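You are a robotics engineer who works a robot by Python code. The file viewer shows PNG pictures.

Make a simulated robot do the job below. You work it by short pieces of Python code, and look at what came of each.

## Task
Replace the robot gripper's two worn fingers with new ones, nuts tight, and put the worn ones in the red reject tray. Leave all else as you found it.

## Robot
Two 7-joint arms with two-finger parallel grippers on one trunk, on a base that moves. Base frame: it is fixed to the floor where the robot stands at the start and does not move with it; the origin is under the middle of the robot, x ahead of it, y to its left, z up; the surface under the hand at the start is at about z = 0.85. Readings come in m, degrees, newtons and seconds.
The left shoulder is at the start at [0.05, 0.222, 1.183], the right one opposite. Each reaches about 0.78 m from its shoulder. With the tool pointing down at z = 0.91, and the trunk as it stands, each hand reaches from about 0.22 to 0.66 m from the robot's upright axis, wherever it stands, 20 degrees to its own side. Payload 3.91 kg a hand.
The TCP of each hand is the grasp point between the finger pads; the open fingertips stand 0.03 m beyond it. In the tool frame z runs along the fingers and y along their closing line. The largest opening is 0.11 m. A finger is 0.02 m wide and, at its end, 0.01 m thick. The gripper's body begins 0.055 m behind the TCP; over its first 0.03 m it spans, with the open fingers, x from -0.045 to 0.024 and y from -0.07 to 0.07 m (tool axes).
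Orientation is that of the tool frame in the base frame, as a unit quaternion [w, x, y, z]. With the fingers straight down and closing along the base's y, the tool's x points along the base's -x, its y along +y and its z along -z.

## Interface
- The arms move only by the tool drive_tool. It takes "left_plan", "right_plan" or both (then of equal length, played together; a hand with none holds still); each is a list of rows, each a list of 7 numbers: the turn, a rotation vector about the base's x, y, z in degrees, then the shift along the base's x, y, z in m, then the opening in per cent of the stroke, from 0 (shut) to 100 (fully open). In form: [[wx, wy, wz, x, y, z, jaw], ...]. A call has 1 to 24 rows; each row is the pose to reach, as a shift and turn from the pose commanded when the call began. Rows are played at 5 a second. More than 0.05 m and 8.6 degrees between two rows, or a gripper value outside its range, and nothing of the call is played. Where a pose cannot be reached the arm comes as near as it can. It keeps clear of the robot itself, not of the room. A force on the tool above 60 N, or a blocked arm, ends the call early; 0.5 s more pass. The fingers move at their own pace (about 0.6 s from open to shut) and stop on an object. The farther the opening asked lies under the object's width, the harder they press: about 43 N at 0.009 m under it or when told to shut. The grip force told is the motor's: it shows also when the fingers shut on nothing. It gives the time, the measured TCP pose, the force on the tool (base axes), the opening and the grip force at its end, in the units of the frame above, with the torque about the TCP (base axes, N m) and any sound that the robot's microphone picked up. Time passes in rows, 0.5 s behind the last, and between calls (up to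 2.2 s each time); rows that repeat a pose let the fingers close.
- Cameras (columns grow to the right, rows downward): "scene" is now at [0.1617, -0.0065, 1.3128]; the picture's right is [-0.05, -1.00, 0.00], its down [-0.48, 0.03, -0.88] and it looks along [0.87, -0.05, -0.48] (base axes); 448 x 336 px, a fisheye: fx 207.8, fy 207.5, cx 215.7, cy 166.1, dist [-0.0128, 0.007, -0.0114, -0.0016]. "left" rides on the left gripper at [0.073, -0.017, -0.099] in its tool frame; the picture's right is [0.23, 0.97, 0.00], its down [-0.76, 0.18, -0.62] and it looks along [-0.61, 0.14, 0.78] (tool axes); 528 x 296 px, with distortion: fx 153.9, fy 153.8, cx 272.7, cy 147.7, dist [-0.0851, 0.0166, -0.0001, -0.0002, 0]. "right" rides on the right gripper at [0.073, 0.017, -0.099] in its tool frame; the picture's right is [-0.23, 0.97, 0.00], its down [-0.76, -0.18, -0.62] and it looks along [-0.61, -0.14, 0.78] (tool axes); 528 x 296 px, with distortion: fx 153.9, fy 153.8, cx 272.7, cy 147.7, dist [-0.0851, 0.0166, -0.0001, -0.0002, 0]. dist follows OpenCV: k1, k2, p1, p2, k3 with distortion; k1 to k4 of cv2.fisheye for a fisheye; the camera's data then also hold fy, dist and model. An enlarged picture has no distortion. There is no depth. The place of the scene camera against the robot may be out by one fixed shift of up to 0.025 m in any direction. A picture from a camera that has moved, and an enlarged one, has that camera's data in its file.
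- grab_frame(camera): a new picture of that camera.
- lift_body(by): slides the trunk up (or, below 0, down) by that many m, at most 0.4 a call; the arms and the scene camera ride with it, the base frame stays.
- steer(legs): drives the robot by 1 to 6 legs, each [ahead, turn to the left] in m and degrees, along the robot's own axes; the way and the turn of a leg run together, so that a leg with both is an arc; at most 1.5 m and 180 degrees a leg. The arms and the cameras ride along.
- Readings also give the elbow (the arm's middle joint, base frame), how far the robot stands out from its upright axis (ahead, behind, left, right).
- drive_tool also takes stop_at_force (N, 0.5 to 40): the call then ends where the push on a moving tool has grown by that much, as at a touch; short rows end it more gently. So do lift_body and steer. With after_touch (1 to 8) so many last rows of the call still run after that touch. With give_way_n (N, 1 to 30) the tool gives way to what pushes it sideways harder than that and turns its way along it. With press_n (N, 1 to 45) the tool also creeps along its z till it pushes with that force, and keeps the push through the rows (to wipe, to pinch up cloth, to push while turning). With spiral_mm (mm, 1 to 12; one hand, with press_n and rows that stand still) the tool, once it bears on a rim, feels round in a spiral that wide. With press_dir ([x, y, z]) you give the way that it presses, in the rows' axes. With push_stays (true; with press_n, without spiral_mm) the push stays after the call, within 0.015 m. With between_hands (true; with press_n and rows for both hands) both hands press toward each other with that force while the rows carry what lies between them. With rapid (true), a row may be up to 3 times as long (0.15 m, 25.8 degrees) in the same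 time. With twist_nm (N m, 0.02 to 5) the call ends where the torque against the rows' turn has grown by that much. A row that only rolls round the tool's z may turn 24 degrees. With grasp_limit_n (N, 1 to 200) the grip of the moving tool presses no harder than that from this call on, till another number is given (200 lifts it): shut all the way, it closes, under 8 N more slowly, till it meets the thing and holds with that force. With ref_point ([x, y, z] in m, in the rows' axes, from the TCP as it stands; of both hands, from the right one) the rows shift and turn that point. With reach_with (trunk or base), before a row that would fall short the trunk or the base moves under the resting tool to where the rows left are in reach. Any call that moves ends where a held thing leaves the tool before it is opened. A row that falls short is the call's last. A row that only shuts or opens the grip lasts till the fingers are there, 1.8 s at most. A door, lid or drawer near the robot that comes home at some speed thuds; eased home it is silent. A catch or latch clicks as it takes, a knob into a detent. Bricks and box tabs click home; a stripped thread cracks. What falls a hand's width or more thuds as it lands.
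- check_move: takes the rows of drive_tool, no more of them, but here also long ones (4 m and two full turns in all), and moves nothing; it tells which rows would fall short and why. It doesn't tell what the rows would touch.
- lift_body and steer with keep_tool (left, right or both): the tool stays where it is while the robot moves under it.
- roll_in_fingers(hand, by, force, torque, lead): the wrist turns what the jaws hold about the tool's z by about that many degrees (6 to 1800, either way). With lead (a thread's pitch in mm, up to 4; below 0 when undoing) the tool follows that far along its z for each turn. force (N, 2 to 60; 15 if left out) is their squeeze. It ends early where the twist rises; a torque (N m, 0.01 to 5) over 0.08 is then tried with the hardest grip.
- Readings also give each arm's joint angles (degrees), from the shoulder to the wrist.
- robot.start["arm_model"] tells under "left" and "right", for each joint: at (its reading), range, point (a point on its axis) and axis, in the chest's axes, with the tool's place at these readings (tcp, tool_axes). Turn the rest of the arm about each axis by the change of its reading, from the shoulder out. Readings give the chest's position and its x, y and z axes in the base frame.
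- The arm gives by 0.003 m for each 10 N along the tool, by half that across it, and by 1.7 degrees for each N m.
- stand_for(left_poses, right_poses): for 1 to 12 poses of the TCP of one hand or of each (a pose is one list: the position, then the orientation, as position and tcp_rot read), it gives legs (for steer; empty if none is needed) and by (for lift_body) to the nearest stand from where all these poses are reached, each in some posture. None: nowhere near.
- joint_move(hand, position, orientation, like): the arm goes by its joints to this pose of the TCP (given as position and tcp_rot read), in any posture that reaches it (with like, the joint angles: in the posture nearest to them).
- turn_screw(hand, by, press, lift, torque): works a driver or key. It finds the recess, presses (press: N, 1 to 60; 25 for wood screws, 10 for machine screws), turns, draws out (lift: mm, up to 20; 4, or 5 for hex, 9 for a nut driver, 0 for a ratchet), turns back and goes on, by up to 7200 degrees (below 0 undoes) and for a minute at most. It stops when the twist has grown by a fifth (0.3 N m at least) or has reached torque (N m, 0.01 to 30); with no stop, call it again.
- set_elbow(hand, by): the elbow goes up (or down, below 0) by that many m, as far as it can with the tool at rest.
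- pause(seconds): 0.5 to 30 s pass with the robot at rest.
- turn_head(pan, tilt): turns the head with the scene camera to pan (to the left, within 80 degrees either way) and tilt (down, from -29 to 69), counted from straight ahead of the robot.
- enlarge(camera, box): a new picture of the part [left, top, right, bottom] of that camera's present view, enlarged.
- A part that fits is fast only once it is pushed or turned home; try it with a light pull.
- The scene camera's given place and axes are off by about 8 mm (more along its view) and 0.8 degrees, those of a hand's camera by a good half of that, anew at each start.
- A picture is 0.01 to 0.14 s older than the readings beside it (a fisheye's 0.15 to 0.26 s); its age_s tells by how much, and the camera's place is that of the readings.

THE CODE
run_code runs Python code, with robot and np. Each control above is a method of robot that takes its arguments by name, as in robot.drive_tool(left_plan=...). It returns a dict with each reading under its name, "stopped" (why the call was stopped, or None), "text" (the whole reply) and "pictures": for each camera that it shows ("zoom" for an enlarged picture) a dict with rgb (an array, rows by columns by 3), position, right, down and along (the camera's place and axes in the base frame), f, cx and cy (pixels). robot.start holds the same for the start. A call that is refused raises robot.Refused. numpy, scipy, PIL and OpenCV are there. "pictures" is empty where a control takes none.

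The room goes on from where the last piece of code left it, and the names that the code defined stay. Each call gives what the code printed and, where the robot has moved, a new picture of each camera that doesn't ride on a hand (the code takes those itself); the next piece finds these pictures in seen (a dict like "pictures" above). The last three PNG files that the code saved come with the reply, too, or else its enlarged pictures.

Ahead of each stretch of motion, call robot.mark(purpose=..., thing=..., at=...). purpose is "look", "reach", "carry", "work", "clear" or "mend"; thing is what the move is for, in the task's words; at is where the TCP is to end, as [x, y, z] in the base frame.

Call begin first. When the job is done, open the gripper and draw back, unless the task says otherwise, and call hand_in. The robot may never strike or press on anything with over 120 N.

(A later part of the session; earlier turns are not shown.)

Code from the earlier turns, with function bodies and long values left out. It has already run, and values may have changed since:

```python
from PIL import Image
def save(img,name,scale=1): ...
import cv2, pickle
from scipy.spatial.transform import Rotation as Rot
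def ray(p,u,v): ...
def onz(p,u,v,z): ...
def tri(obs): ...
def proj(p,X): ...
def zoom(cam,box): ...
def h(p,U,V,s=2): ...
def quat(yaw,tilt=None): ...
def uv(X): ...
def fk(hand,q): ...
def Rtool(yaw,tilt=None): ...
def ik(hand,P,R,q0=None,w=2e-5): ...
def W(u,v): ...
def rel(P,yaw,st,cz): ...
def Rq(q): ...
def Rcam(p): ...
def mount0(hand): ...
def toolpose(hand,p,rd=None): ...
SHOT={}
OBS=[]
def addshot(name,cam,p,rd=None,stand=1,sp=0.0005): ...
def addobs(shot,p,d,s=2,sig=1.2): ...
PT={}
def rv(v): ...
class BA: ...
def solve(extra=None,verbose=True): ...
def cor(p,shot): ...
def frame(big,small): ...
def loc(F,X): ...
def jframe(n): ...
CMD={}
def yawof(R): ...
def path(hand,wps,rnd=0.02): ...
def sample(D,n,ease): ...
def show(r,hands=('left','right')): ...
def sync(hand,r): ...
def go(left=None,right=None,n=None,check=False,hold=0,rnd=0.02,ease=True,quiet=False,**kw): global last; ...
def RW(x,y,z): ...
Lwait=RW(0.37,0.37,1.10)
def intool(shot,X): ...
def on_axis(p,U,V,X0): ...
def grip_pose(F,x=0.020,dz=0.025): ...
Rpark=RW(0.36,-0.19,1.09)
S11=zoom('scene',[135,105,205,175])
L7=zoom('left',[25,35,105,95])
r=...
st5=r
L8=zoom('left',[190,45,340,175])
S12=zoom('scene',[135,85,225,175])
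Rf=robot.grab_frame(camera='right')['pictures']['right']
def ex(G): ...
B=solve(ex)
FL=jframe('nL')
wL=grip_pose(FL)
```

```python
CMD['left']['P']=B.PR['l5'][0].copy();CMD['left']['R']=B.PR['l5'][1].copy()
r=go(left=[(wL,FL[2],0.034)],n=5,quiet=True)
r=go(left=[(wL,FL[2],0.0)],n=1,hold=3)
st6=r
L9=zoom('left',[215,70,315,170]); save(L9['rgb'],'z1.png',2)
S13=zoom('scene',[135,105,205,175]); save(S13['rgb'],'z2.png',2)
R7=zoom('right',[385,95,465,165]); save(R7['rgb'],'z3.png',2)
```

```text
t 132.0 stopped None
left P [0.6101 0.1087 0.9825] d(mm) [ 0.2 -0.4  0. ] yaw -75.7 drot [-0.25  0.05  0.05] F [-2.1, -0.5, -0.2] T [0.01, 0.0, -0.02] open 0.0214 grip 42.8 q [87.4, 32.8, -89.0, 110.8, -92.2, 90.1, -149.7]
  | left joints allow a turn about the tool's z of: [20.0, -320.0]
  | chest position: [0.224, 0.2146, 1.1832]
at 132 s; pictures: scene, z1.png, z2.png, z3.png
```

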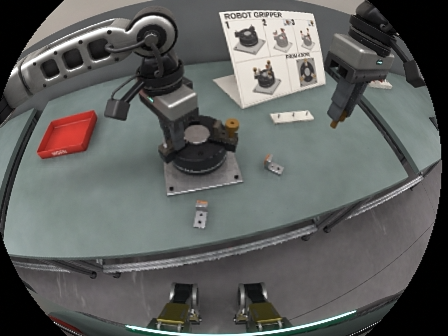

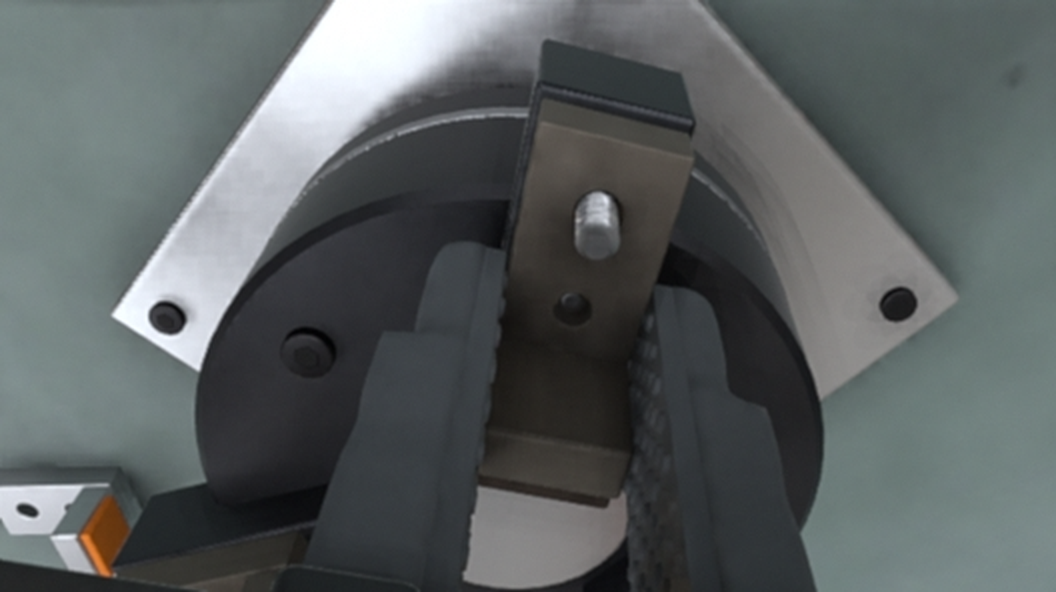

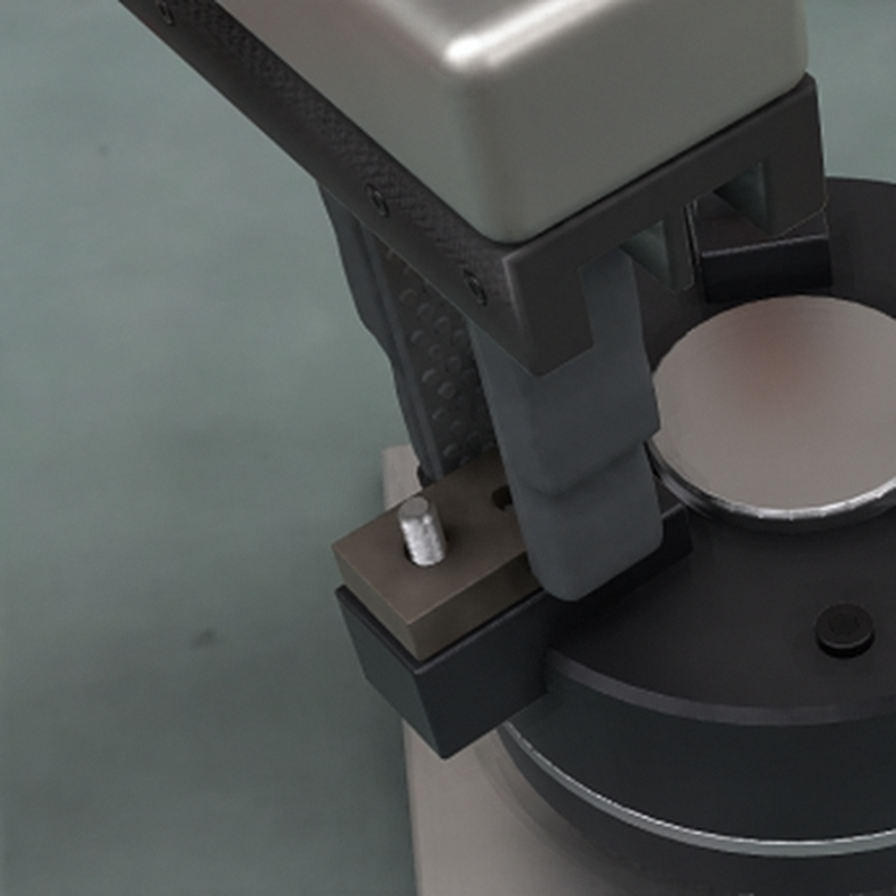

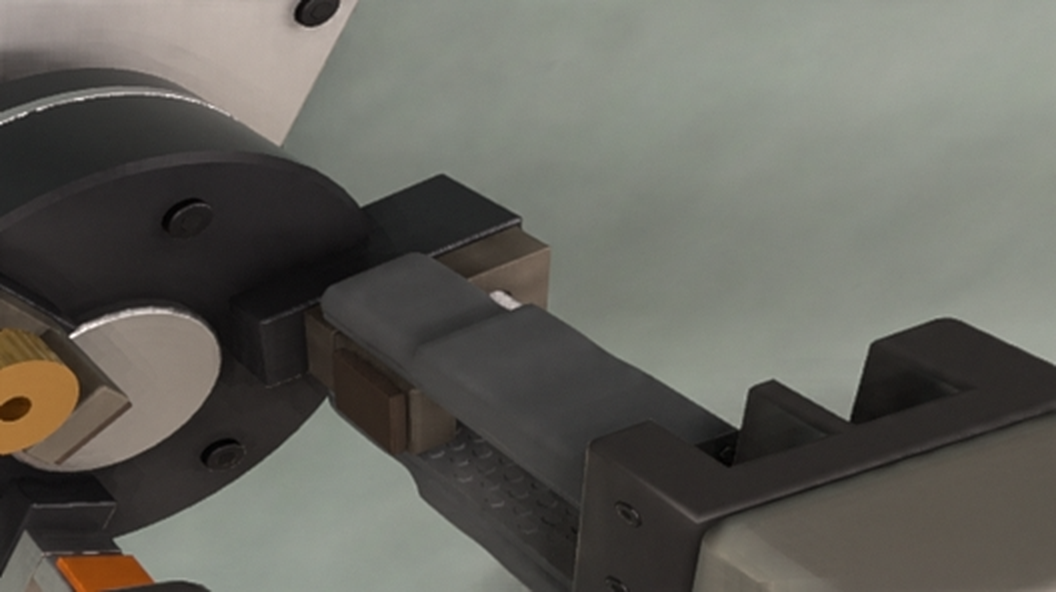

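```python
refL=dict(P=CMD['left']['P'].copy(),R=CMD['left']['R'].copy(),pic=L9,rd=st6)
trayC=np.array([0.914,0.403,0.85])
tray1=np.array([0.878,0.395,0.898])
robot.mark(purpose='carry',thing='left worn finger to the red tray',at=list(tray1))
r=go(left=[(wL+[0,0,0.028],FL[2],0.0)],n=5,stop_at_force=20)
st7=r
L10=zoom('left',[215,70,315,170]); save(L10['rgb'],'z1.png',2)
S14=zoom('scene',[135,105,205,175]); save(S14['rgb'],'z2.png',2)
R8=zoom('right',[385,95,465,165]); save(R8['rgb'],'z3.png',2)
```

```text
t 133.6 stopped None
left P [0.6089 0.1071 1.0099] d(mm) [-1.  -2.  -0.6] yaw -75.7 drot [-0.25  0.05  0.05] F [0.4, 0.0, -0.1] T [0.0, -0.01, 0.0] open 0.0214 grip 42.7 q [90.1, 32.5, -86.7, 110.7, -88.9, 92.8, -149.4]
  | left joints allow a turn about the tool's z of: [20.0, -320.0]
  | chest position: [0.2241, 0.2146, 1.1832]
at 134 s; pictures: scene, z1.png, z2.png, z3.png
```

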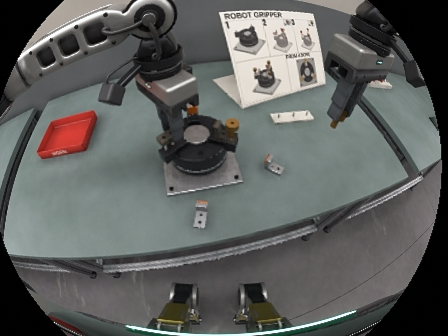

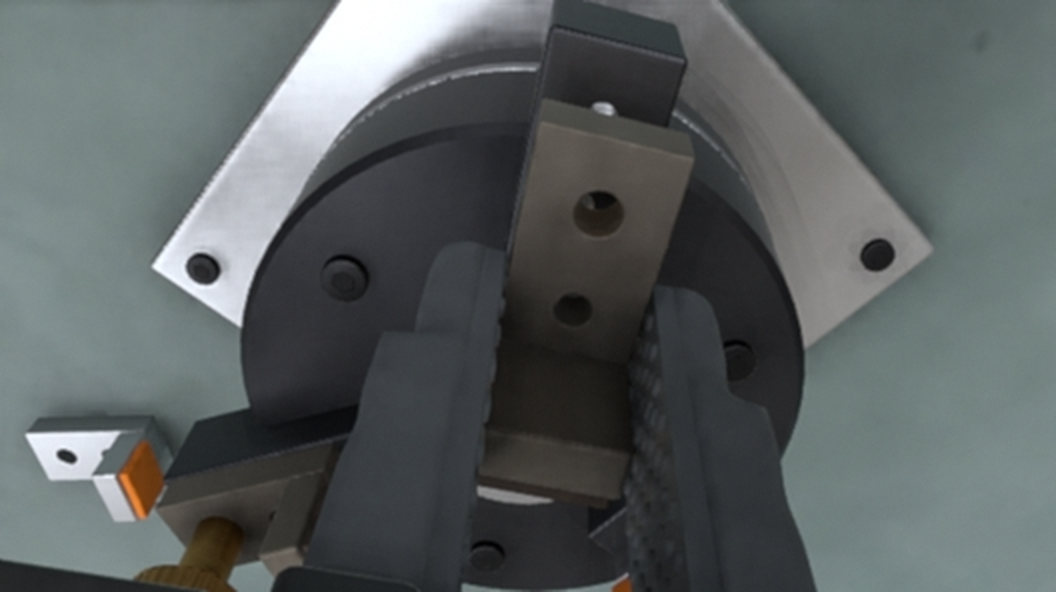

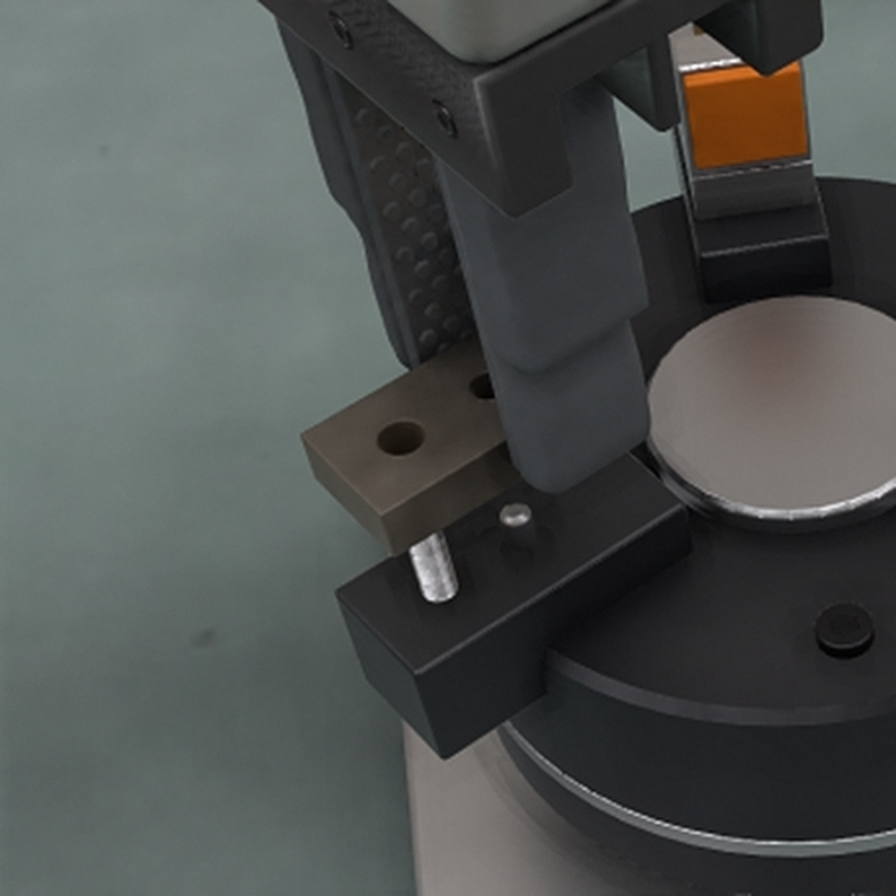

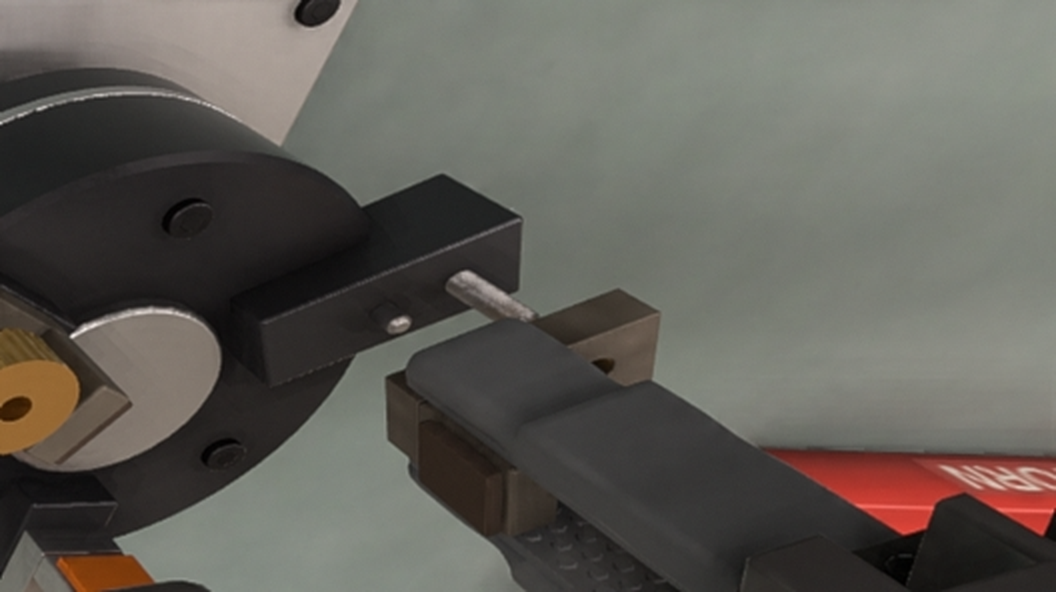

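```python
P1=np.array([0.892,0.422,0.90])
w=[(wL+[0.005,0.02,0.05],-72,0),(np.array([0.78,0.30,1.02]),-35,0),(P1+[-0.01,-0.01,0.06],-10,0),(P1,-10,0)]
r=go(left=w,check=True)
if 'every row is in reach' in r['text']:
    r=go(left=w,n=15)
    Lf=robot.grab_frame(camera='left')['pictures']['left'];save(Lf['rgb'],'z1.png',2)
    save(zoom('scene',[20,80,120,180])['rgb'],'z2.png',2)
```

```text
12 rows: every row is in reach
t 137.0 stopped None
left P [0.8909 0.418  0.8976] d(mm) [-1.1 -4.  -2.4] yaw -9.8 drot [-0.   -0.    0.24] F [-0.2, 0.1, -1.2] T [0.03, -0.04, 0.03] open 0.0214 grip 42.9 q [75.2, 59.9, -85.8, 59.2, -92.0, 78.7, -162.6]
  | left joints allow a turn about the tool's z of: [10.0, -330.0]
  | chest position: [0.2231, 0.2152, 1.1862]
at 137 s; pictures: scene, z1.png, z2.png
```

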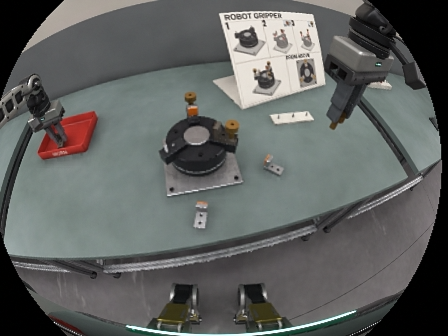

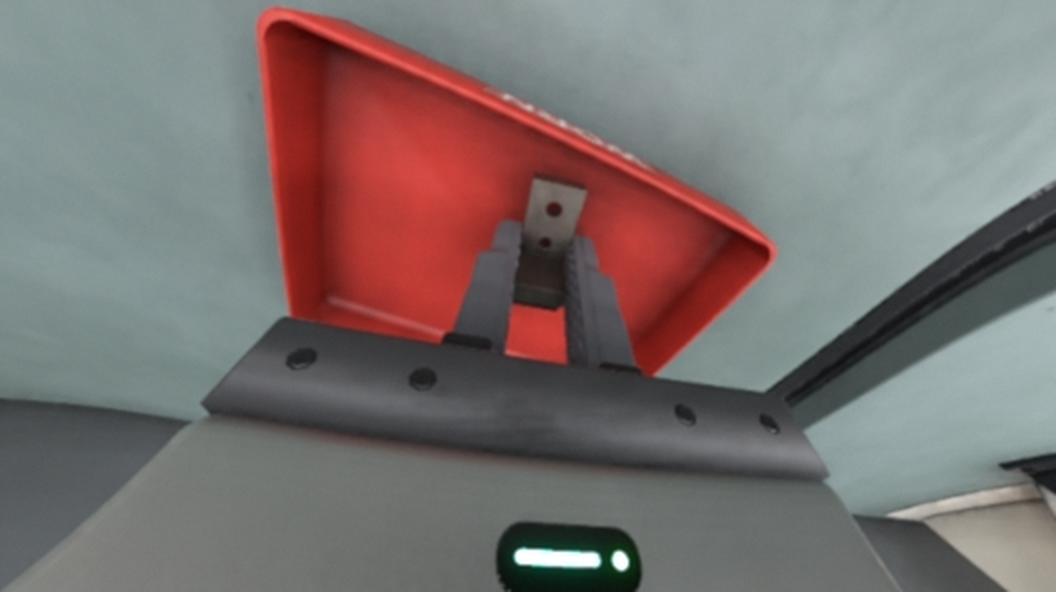

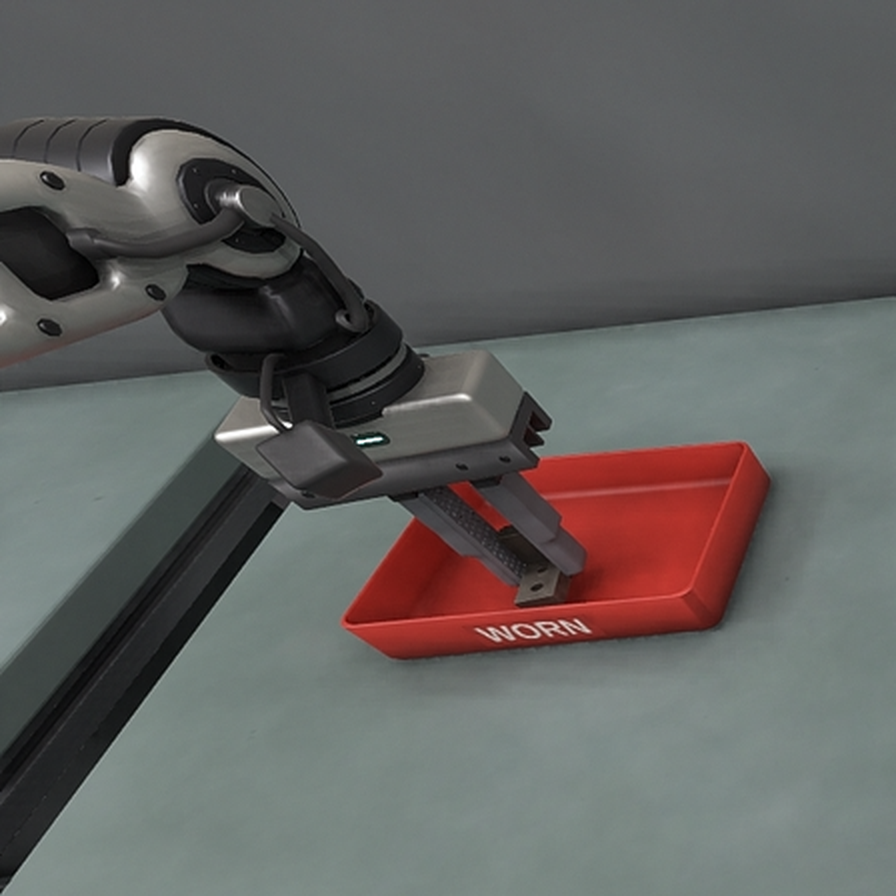

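```python
r=go(left=[(P1+[0,0,-0.016],-10,0)],n=4,stop_at_force=3)
st8=r
if r['stopped']:
    CMD['left']['P']=np.array(r['left_position'])+[0.001,0.002,0]
```

```text
t 138.4 stopped stopped in row 4 (left hand): the force on the tool changed by as much as was asked; the commanded pose now lies on the row's line, as far along as the tool got
left P [0.8915 0.4208 0.8882] d(mm) [-0.5 -1.2  4.2] yaw -9.8 drot [-0.   -0.    0.24] F [-0.3, 0.9, 0.1] T [-0.01, 0.01, -0.01] open 0.0214 grip 43.1 q [74.0, 59.3, -85.8, 57.9, -91.8, 77.5, -163.2]
  | left joints allow a turn about the tool's z of: [0.0, -330.0]
  | chest position: [0.2229, 0.2152, 1.1861]
  | stopped in row 4 (left hand): the force on the tool changed by as much as was asked; the commanded pose now lies on the row's line, as far along as the tool got
at 138 s; pictures: scene
```

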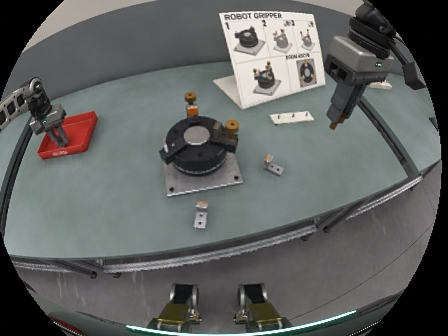

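```python
Pt=np.array([P1[0],P1[1],0.8885]);CMD['left']['P']=Pt.copy()
robot.mark(purpose='clear',thing='worn finger in the red tray',at=list(Pt+[0,0,0.06]))
r=go(left=[(Pt,-10,0.045)],n=1,quiet=True)
FA=frame('Ab','As');gA=grip_pose(FA);print(gA,FA[2])
robot.mark(purpose='reach',thing='near new finger',at=list(gA))
w=[(Pt+[-0.005,-0.005,0.075],-10,0.045),(np.array([0.75,0.34,1.02]),-15,0.045),(np.array([0.54,0.20,1.02]),-30,0.045),(gA+[-0.005,0.008,0.09],FA[2],0.045),(gA+[0,0,0.05],FA[2],0.045)]
r=go(left=w,check=True)
if 'every row is in reach' in r['text']:
    r=go(left=w,n=18);st9=r
    L11=zoom('left',[190,45,340,175]); save(L11['rgb'],'z1.png',2)
    S15=zoom('scene',[150,140,250,240]); save(S15['rgb'],'z2.png',2)
    save(zoom('scene',[30,100,110,170])['rgb'],'z3.png',1)
```

```text
[0.4951 0.1131 0.8844] -35.65567519737752
15 rows: every row is in reach
t 143.0 stopped None
left P [0.4945 0.1109 0.9344] d(mm) [-0.6 -2.2  0. ] yaw -35.3 drot [-0.   -0.    0.38] F [0.9, 1.1, 0.6] T [-0.03, 0.04, 0.0] open 0.0453 grip 0.0 q [80.0, 23.5, -93.3, 124.6, -101.7, 89.2, -85.7]
  | left joints allow a turn about the tool's z of: [80.0, -260.0]
  | chest position: [0.2233, 0.2144, 1.1832]
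at 143 s; pictures: scene, z1.png, z2.png, z3.png
```

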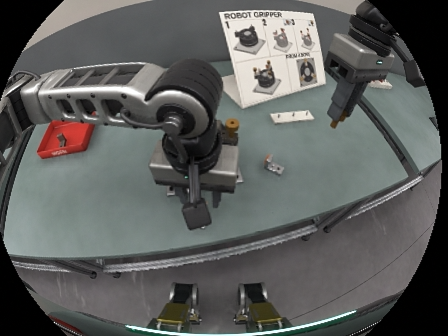

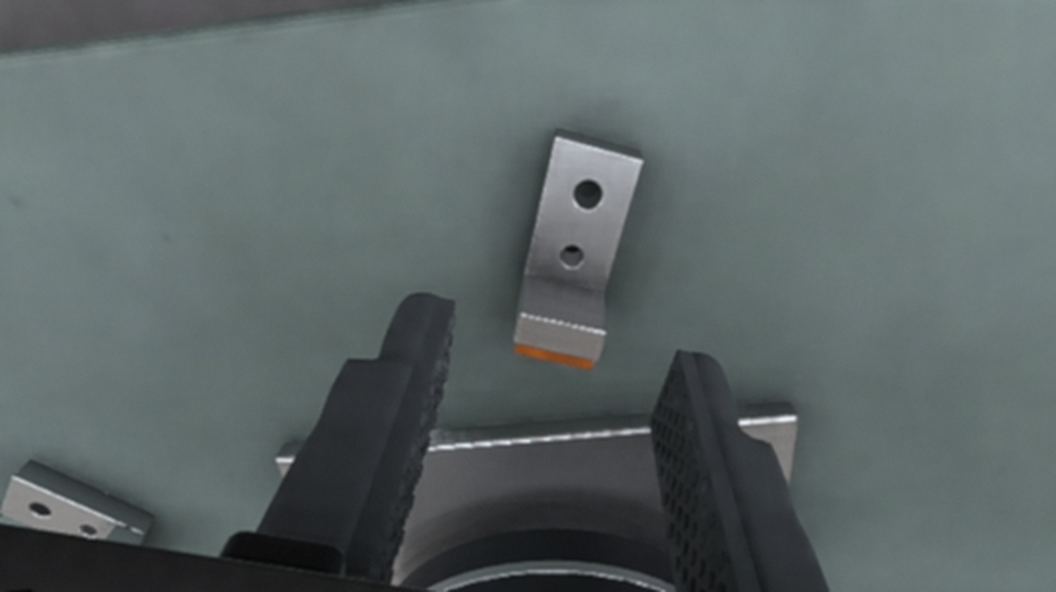

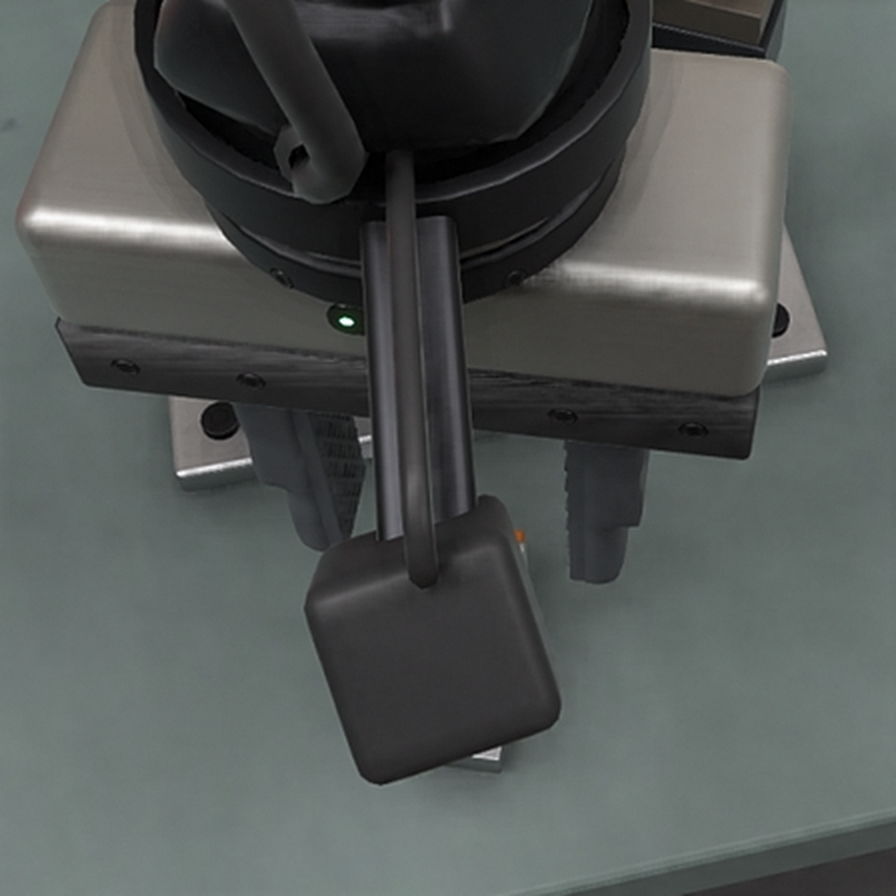

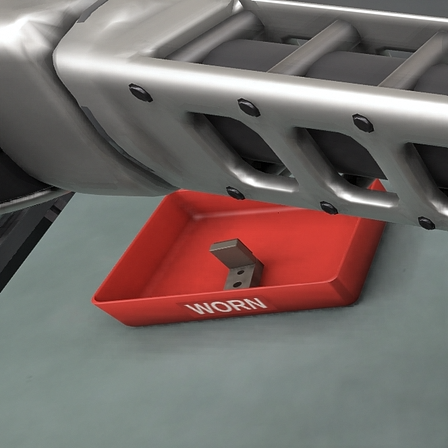

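```python
addshot('l6','left',L9,st6);addshot('l7','left',L10,st7);addshot('l9','left',L11,st9,sp=0.0007)
for s in SHOT:
    if SHOT[s]['cam']!='scene': SHOT[s]['sp']=0.0007
addobs('l6',L9,dict(b2=(167,318),b4=(898,304),t1=(308,354),Bb=(27,510),sL=(598,242),dL=(573,309)))
addobs('l7',L10,dict(b2=(203,269),b4=(877,255),t1=(344,278),Bb=(66,457),t3=(485,558)))
addobs('l9',L11,dict(Ab=(588,194),As=(571.5,256.5),Bb=(39,510),Bs=(88,531)))
addobs('s3',S15,{'@l9:B+2':(125,367),'@l9:B+1':(250,381),'@l9:B-1':(563,415),'@l9:B-2':(694,429)},sig=4)
B=solve(ex,verbose=False)
def camtool(hand):
    t,Rm=mount0(hand);m=B.x[B.ix[hand]];return t+Rm@m[:3],Rm@rv(m[3:])
def tp(hand,p):
    C,R=camtool(hand);q=dict(p);q.update(position=C,right=R[:,0],down=R[:,1],along=R[:,2]);return q
FL=jframe('nL');FA=frame('Ab','As')
print('ref stud,dowel in tool',intool('l6',FL[0]),intool('l6',PT['dL']),B.PR['l6'][0],yawof(B.PR['l6'][1]),refL['P'])
print('l7',B.PR['l7'][0],yawof(B.PR['l7'][1]))
zz=intool('l6',FL[0])[2]/1000
print('worn holes in hand',1000*onz(*h(tp('left',L10),599,214),zz),1000*onz(*h(tp('left',L10),573,310),zz))
print('A in tool',intool('l9',PT['Ab']),intool('l9',PT['As']),B.PR['l9'][0],CMD['left']['P'],yawof(B.PR['l9'][1]),FA[2],Rot.from_matrix(B.PR['l9'][1]@CMD['left']['R'].T).as_rotvec(degrees=True))
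zz=intool('l9',PT['Ab'])[2]/1000
for U,V in [(588,194),(571.5,256.5),(555,137),(644,159),(525,274),(604,292)]: print(1000*onz(*h(tp('left',L11),U,V),zz))
```

```text
ref stud,dowel in tool [21.0097 -0.3138 25.0932] [ 5.0512 -0.2611 25.1475] [0.6101 0.1085 0.9823] -75.64397429050261 [0.6099 0.1091 0.9825]
l7 [0.6097 0.1072 1.0098] -75.6515309368524
worn holes in hand [20.7415 -0.0123 25.0932] [ 4.7491 -0.0751 25.0932]
A in tool [22.8673  1.1176 75.6094] [ 6.8867  0.9862 75.6188] [0.4964 0.111  0.9348] [0.4951 0.1131 0.9344] -35.22938824904813 -35.70058858825384 [-0.0023  0.0424  0.4263]
[22.86    1.4447 75.6094]
[ 6.5433  1.2031 75.6094]
[33.5686 -9.3689 75.6094]
[33.8067 12.4825 75.6094]
[-1.     -9.7695 75.6094]
[-0.9804 12.1362 75.6094]
at 143 s; pictures: none, as the robot has not moved
```

```python
P9,R9=B.PR['l9']
CMD['left']['P']=P9.copy();CMD['left']['R']=R9.copy()
hole=P9+R9@np.array([0.02286,0.0013,0.0756]);yA=-35.85
gA=hole-Rtool(yA)@np.array([0.0208,0,0.0251]);print(gA)
r=go(left=[(gA,yA,0.033)],n=5,quiet=True)
r=go(left=[(gA,yA,0.0)],n=1,hold=2)
st10=r
L12=zoom('left',[215,70,315,170]); save(L12['rgb'],'z1.png',2)
```

```text
[0.4952 0.113  0.8843]
t 145.2 stopped None
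left P [0.4939 0.1131 0.8847] d(mm) [-1.3  0.1  0.4] yaw -36.3 drot [ 0.  -0.  -0.4] F [0.3, -0.7, 0.0] T [-0.03, 0.01, 0.03] open 0.0214 grip 43.0 q [74.9, 23.6, -98.9, 122.3, -109.7, 85.0, -87.5]
  | left joints allow a turn about the tool's z of: [90.0, -270.0]
  | chest position: [0.2232, 0.2144, 1.1832]
at 145 s; pictures: scene, z1.png
```

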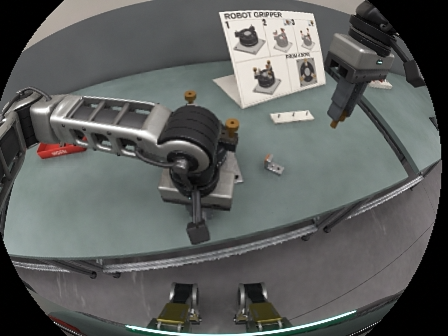

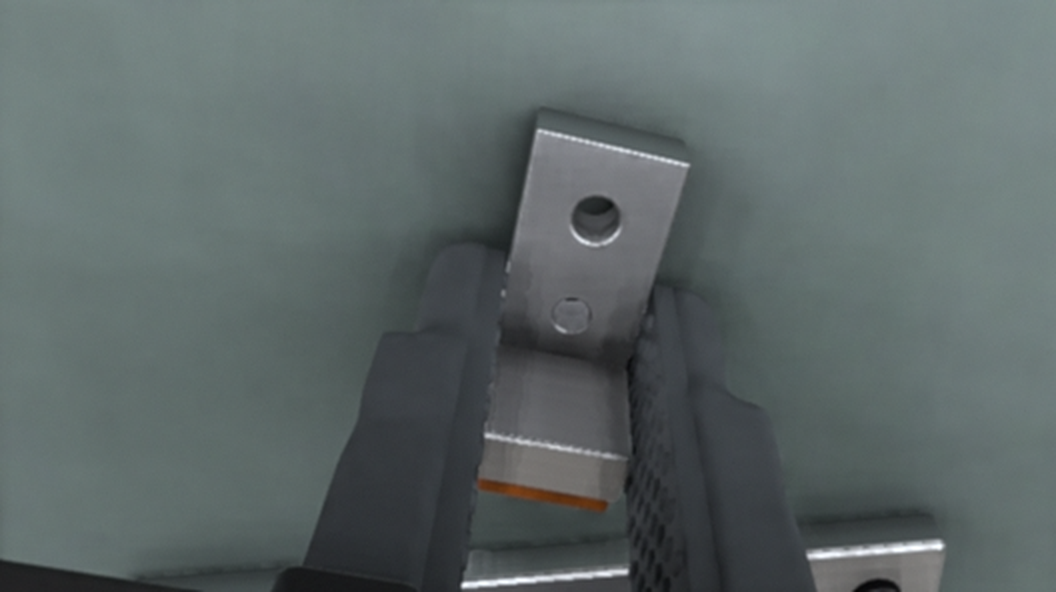

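```python
hb=onz(*h(tp('left',L12),596.5,220),0.0251);hs=onz(*h(tp('left',L12),572,315.5),0.0251);print(hb*1000,hs*1000)
yL=-75.85
seatL=FL[0]-Rtool(yL)@hb;print(seatL)
robot.mark(purpose='carry',thing='new finger onto the left jaw',at=list(seatL))
w=[(gA+[0,0,0.10],-42,0),(np.array([0.545,0.111,1.03]),-62,0),(seatL+[-0.004,0,0.045],yL,0),(seatL+[0,0,0.025],yL,0)]
r=go(left=w,check=True,rnd=0.014)
if 'every row is in reach' in r['text']:
    r=go(left=w,n=12,rnd=0.014);st11=r
    L13=zoom('left',[215,70,315,170]); save(L13['rgb'],'z1.png',2)
    S16=zoom('scene',[135,105,205,175]); save(S16['rgb'],'z2.png',2)
    R9=zoom('right',[385,95,465,165]); save(R9['rgb'],'z3.png',2)
```

```text
[19.7777 -0.1374 25.1   ] [ 3.7712 -0.0044 25.1   ]
[0.6095 0.1095 0.9823]
8 rows: every row is in reach
t 148.1 stopped None
left P [0.6087 0.1079 1.0073] d(mm) [-0.8 -1.6  0. ] yaw -75.8 drot [-0.27  0.21  0.07] F [-0.4, -0.7, -0.2] T [-0.05, 0.0, -0.01] open 0.0214 grip 42.4 q [87.8, 32.5, -84.7, 110.8, -90.2, 94.2, -149.6]
  | left joints allow a turn about the tool's z of: [20.0, -320.0]
  | chest position: [0.2232, 0.2144, 1.1836]
at 148 s; pictures: scene, z1.png, z2.png, z3.png
```

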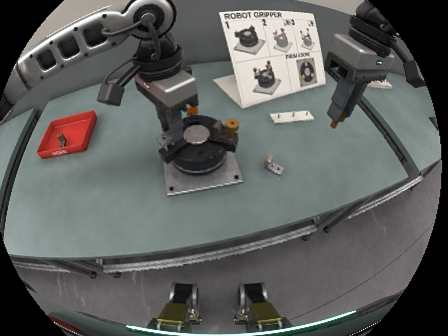

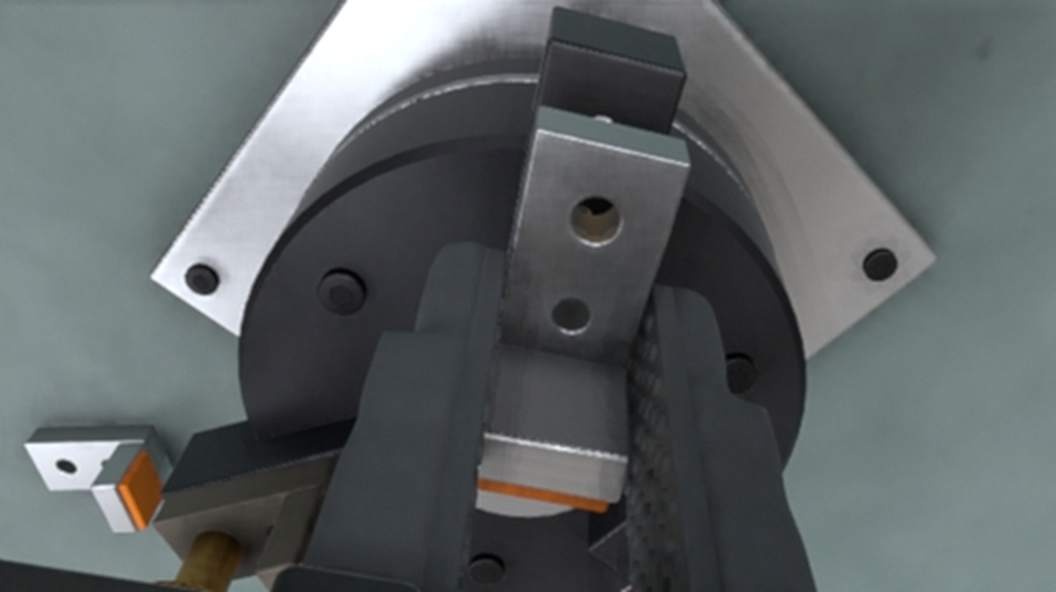

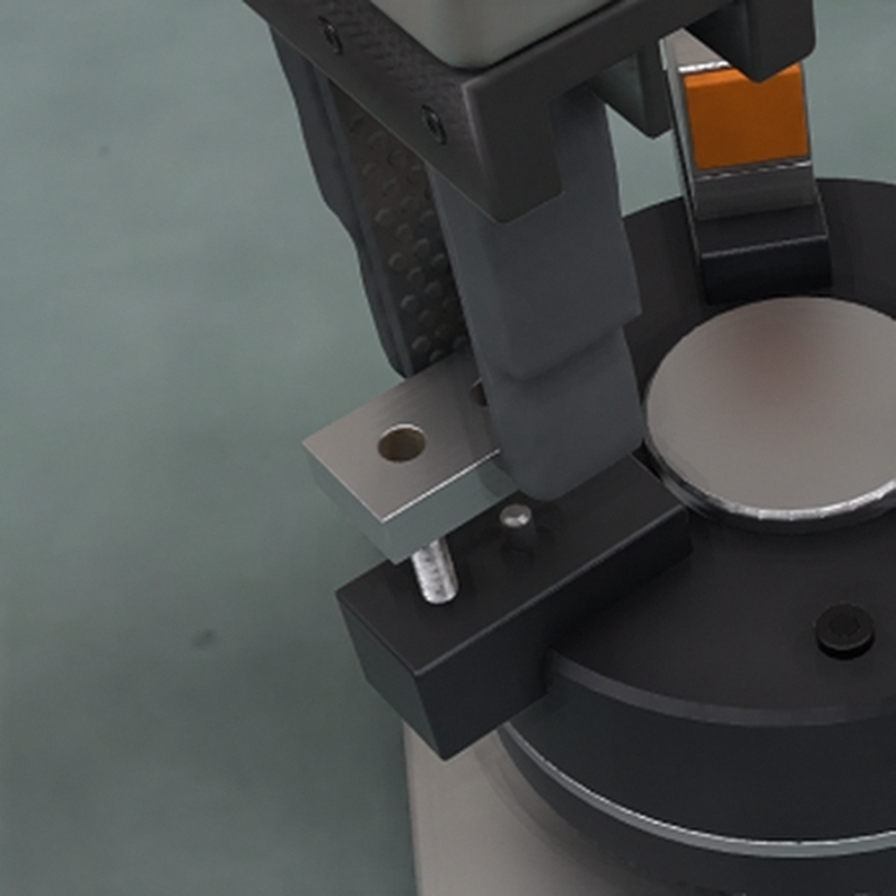

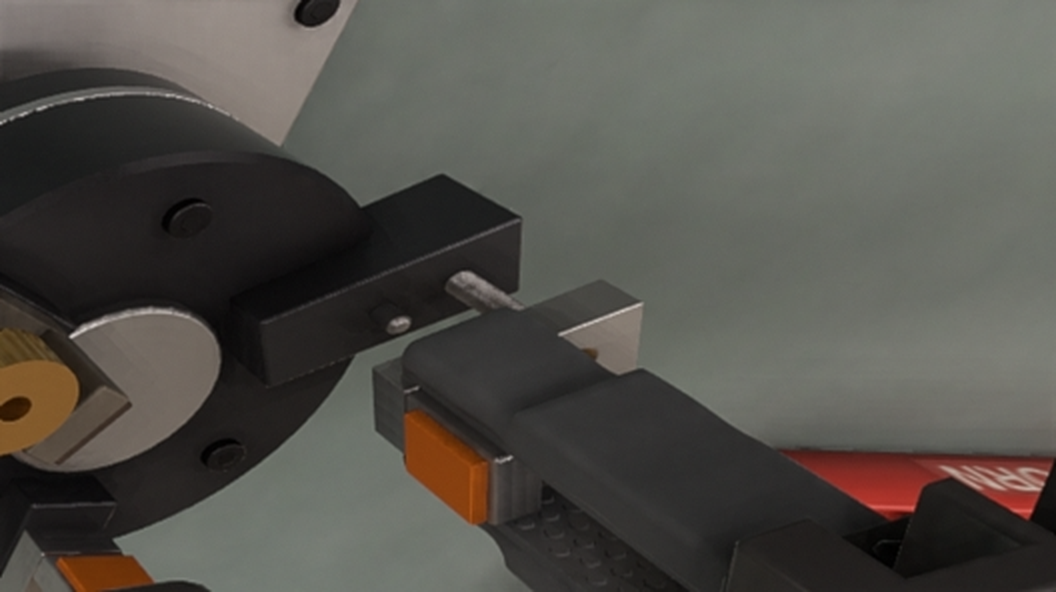

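```python
addshot('l11','left',L13,st11,sp=0.0007)
addobs('l11',L13,dict(b2=(202,279),b4=(880,264),t1=(342,292),Bb=(66,466),t3=(486,570)))
B=solve(ex,verbose=False);FL=jframe('nL')
P,R=B.PR['l11'];print('tool',P,CMD['left']['P'],yawof(R),Rot.from_matrix(R@CMD['left']['R'].T).as_rotvec(degrees=True))
hb=onz(*h(tp('left',L13),596.5,220),0.0251);hs=onz(*h(tp('left',L13),571,315.5),0.0251)
print('hole-stud (jaw frame)',loc(FL,P+R@hb),loc(FL,P+R@hs))
P7,R7_=B.PR['l7'];print('worn at lift',loc(FL,P7+R7_@onz(*h(tp('left',L10),599,214),0.0251)))
# scene: use shift of fixed features relative to S11 (stud top at 415,510; t1 at 845,630)
def shiftimg(a,b,box):
    x0,y0,x1,y1=[v//2 for v in box]
    A=cv2.cvtColor(a['rgb'][y0:y1,x0:x1],cv2.COLOR_RGB2GRAY).astype(np.float32);Bm=cv2.cvtColor(b['rgb'][y0:y1,x0:x1],cv2.COLOR_RGB2GRAY).astype(np.float32)
    Wm=np.eye(2,3,dtype=np.float32);_,Wm=cv2.findTransformECC(A,Bm,Wm,cv2.MOTION_TRANSLATION,(3,100,1e-6),None,3);return 2*Wm[:,2]
s11=cor(S11,'s3')
for S,(U,V),zc in ((S16,(402,443),(P+R@hb)[2]),(S14,(401,438),P7[2]-0.0251)):
    d=shiftimg(S11,S,(330,660,700,820));print(d,loc(FL,onz(*h(s11,U-d[0],V-d[1]),zc)))
print('stud top',loc(FL,onz(*h(s11,415,510),PT['sL'][2])))
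```

```text
tool [0.6091 0.1084 1.0071] [0.6095 0.1095 1.0073] -75.73235971857935 [-0.2467  0.1776  0.1172]
hole-stud (jaw frame) [ 1.0618 -0.8261 24.6931] [17.1037 -0.9245 24.7479]
worn at lift [ 1.5182 -0.3868 27.4454]
[-0.9436 -1.9921] [ 0.5865 -0.9542 24.6931]
[-1.2281 -2.6745] [-0.0723 -2.8009 27.5465]
stud top [-0.3061 -0.1658 10.1701]
at 148 s; pictures: none, as the robot has not moved
```

```python
L14=zoom('left',[215,70,315,170]); 
S17=zoom('scene',[135,105,205,175]);
R10=zoom('right',[385,95,465,165]);
print(shiftimg(S16,S17,(300,400,480,560)),shiftimg(S16,S17,(330,660,700,820)),shiftimg(L13,L14,(140,230,400,330)),shiftimg(R9,R10,(540,270,660,370)))
print(L13['position'],L14['position'],S16['age_s'],S17['age_s'])
def crop(p,box,s=4):
    x0,y0,x1,y1=[v//2 for v in box];return np.array(Image.fromarray(p['rgb'][y0:y1,x0:x1]).resize(((x1-x0)*s,(y1-y0)*s),Image.LANCZOS))
save(np.hstack([crop(S,(290,380,560,680)) for S in (S13,S14,S17)]),'z1.png')
save(np.hstack([crop(S,(360,160,680,440)) for S in (R8,R10)]),'z2.png')
```

```text
[-0.0069 -0.0059] [-0.0104 -0.0029] [ 0.0223 -0.0129] [0.0129 0.0211]
[0.5749 0.1752 1.1065] [0.5749 0.1752 1.1065] 0.228 0.228
at 148 s; pictures: z1.png, z2.png
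```

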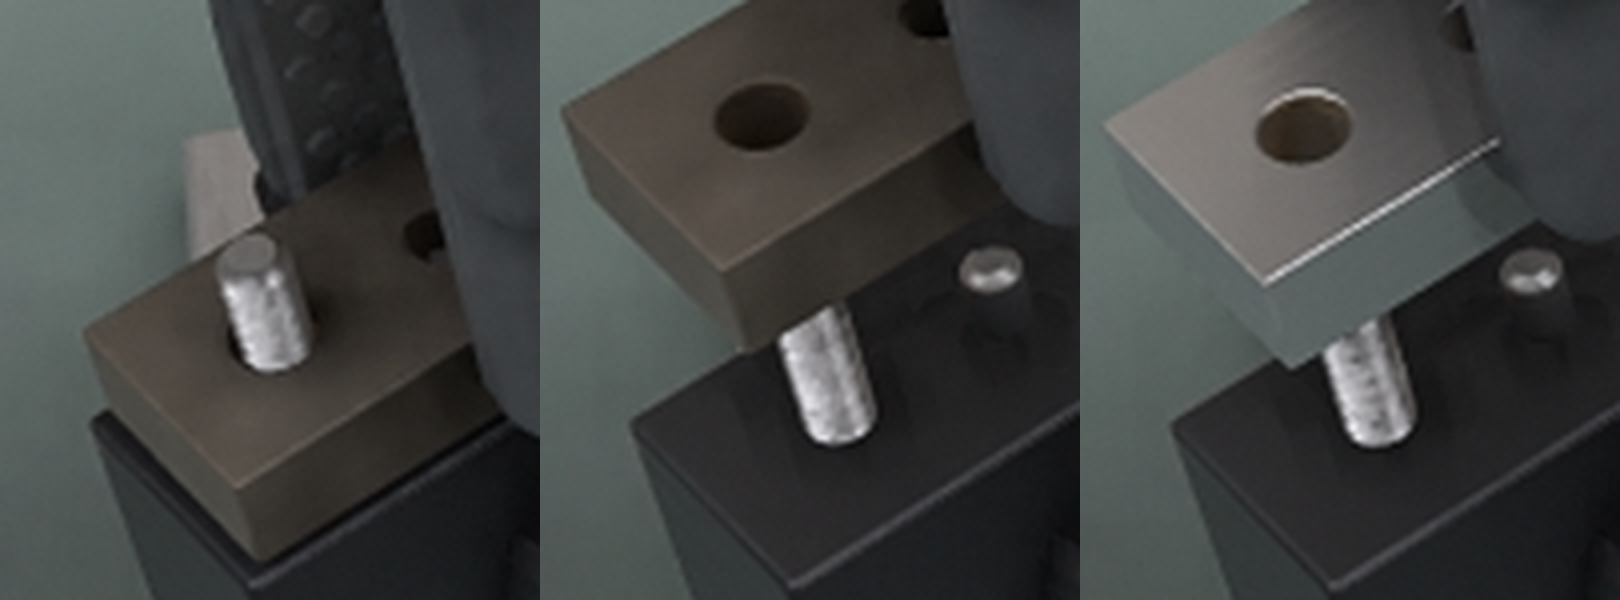

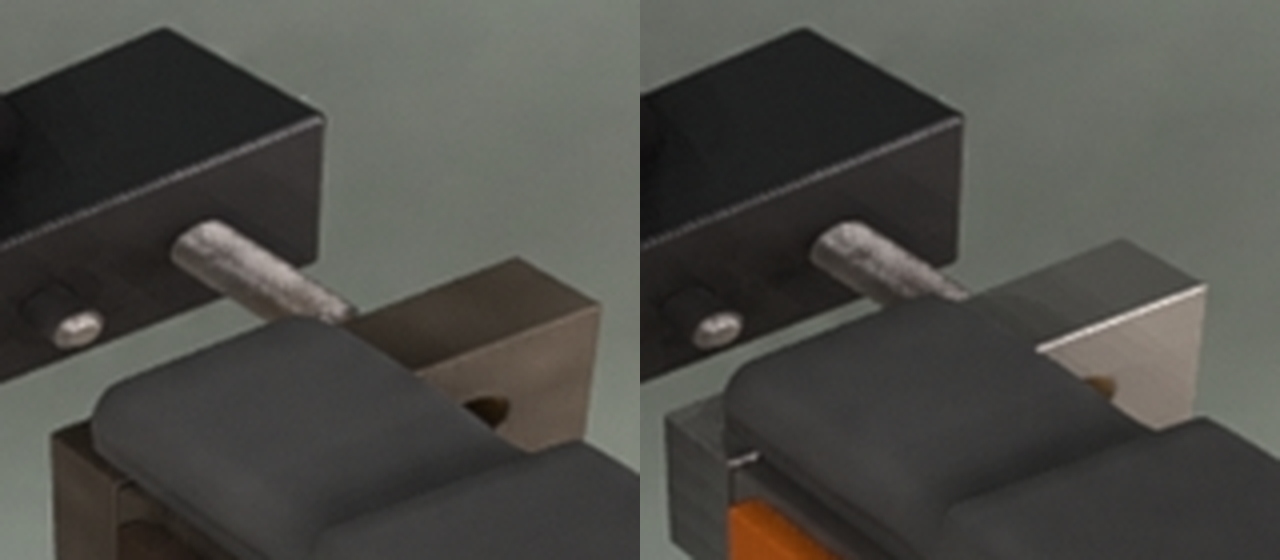

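```python
c0=CMD['left']['P'].copy();dl=FL[1]@np.array([-0.001,0.0008,0])
tgt=c0+dl+[0,0,-0.027]
robot.mark(purpose='work',thing='seat the new finger on stud and dowel',at=list(c0+dl+[0,0,-0.0247]))
rows=[[0,0,0,dl[0],dl[1],z,0] for z in (-0.002,-0.005,-0.009,-0.013,-0.017,-0.020,-0.023,-0.025,-0.027)]
r=robot.drive_tool(left_plan=rows,stop_at_force=8);last=r;st12=r
CMD['left']['P']=tgt.copy();show(r,['left'])
L15=zoom('left',[215,70,315,170]); save(L15['rgb'],'z1.png',2)
S18=zoom('scene',[135,105,205,175]); save(S18['rgb'],'z2.png',2)
R11=zoom('right',[385,95,465,165]); save(R11['rgb'],'z3.png',2)
```

```text
t 150.1 stopped None
left P [0.6094 0.1102 0.9839] d(mm) [-0.7 -0.5  3.6] yaw -75.9 drot [-0.23 -0.11 -0.02] F [0.1, -1.5, 7.1] T [0.15, 0.04, 0.04] open 0.0214 grip 42.6 q [85.2, 33.0, -86.5, 111.2, -93.4, 92.0, -149.8]
  | left joints allow a turn about the tool's z of: [20.0, -320.0]
  | chest position: [0.2225, 0.2143, 1.1839]
at 150 s; pictures: scene, z1.png, z2.png, z3.png
```

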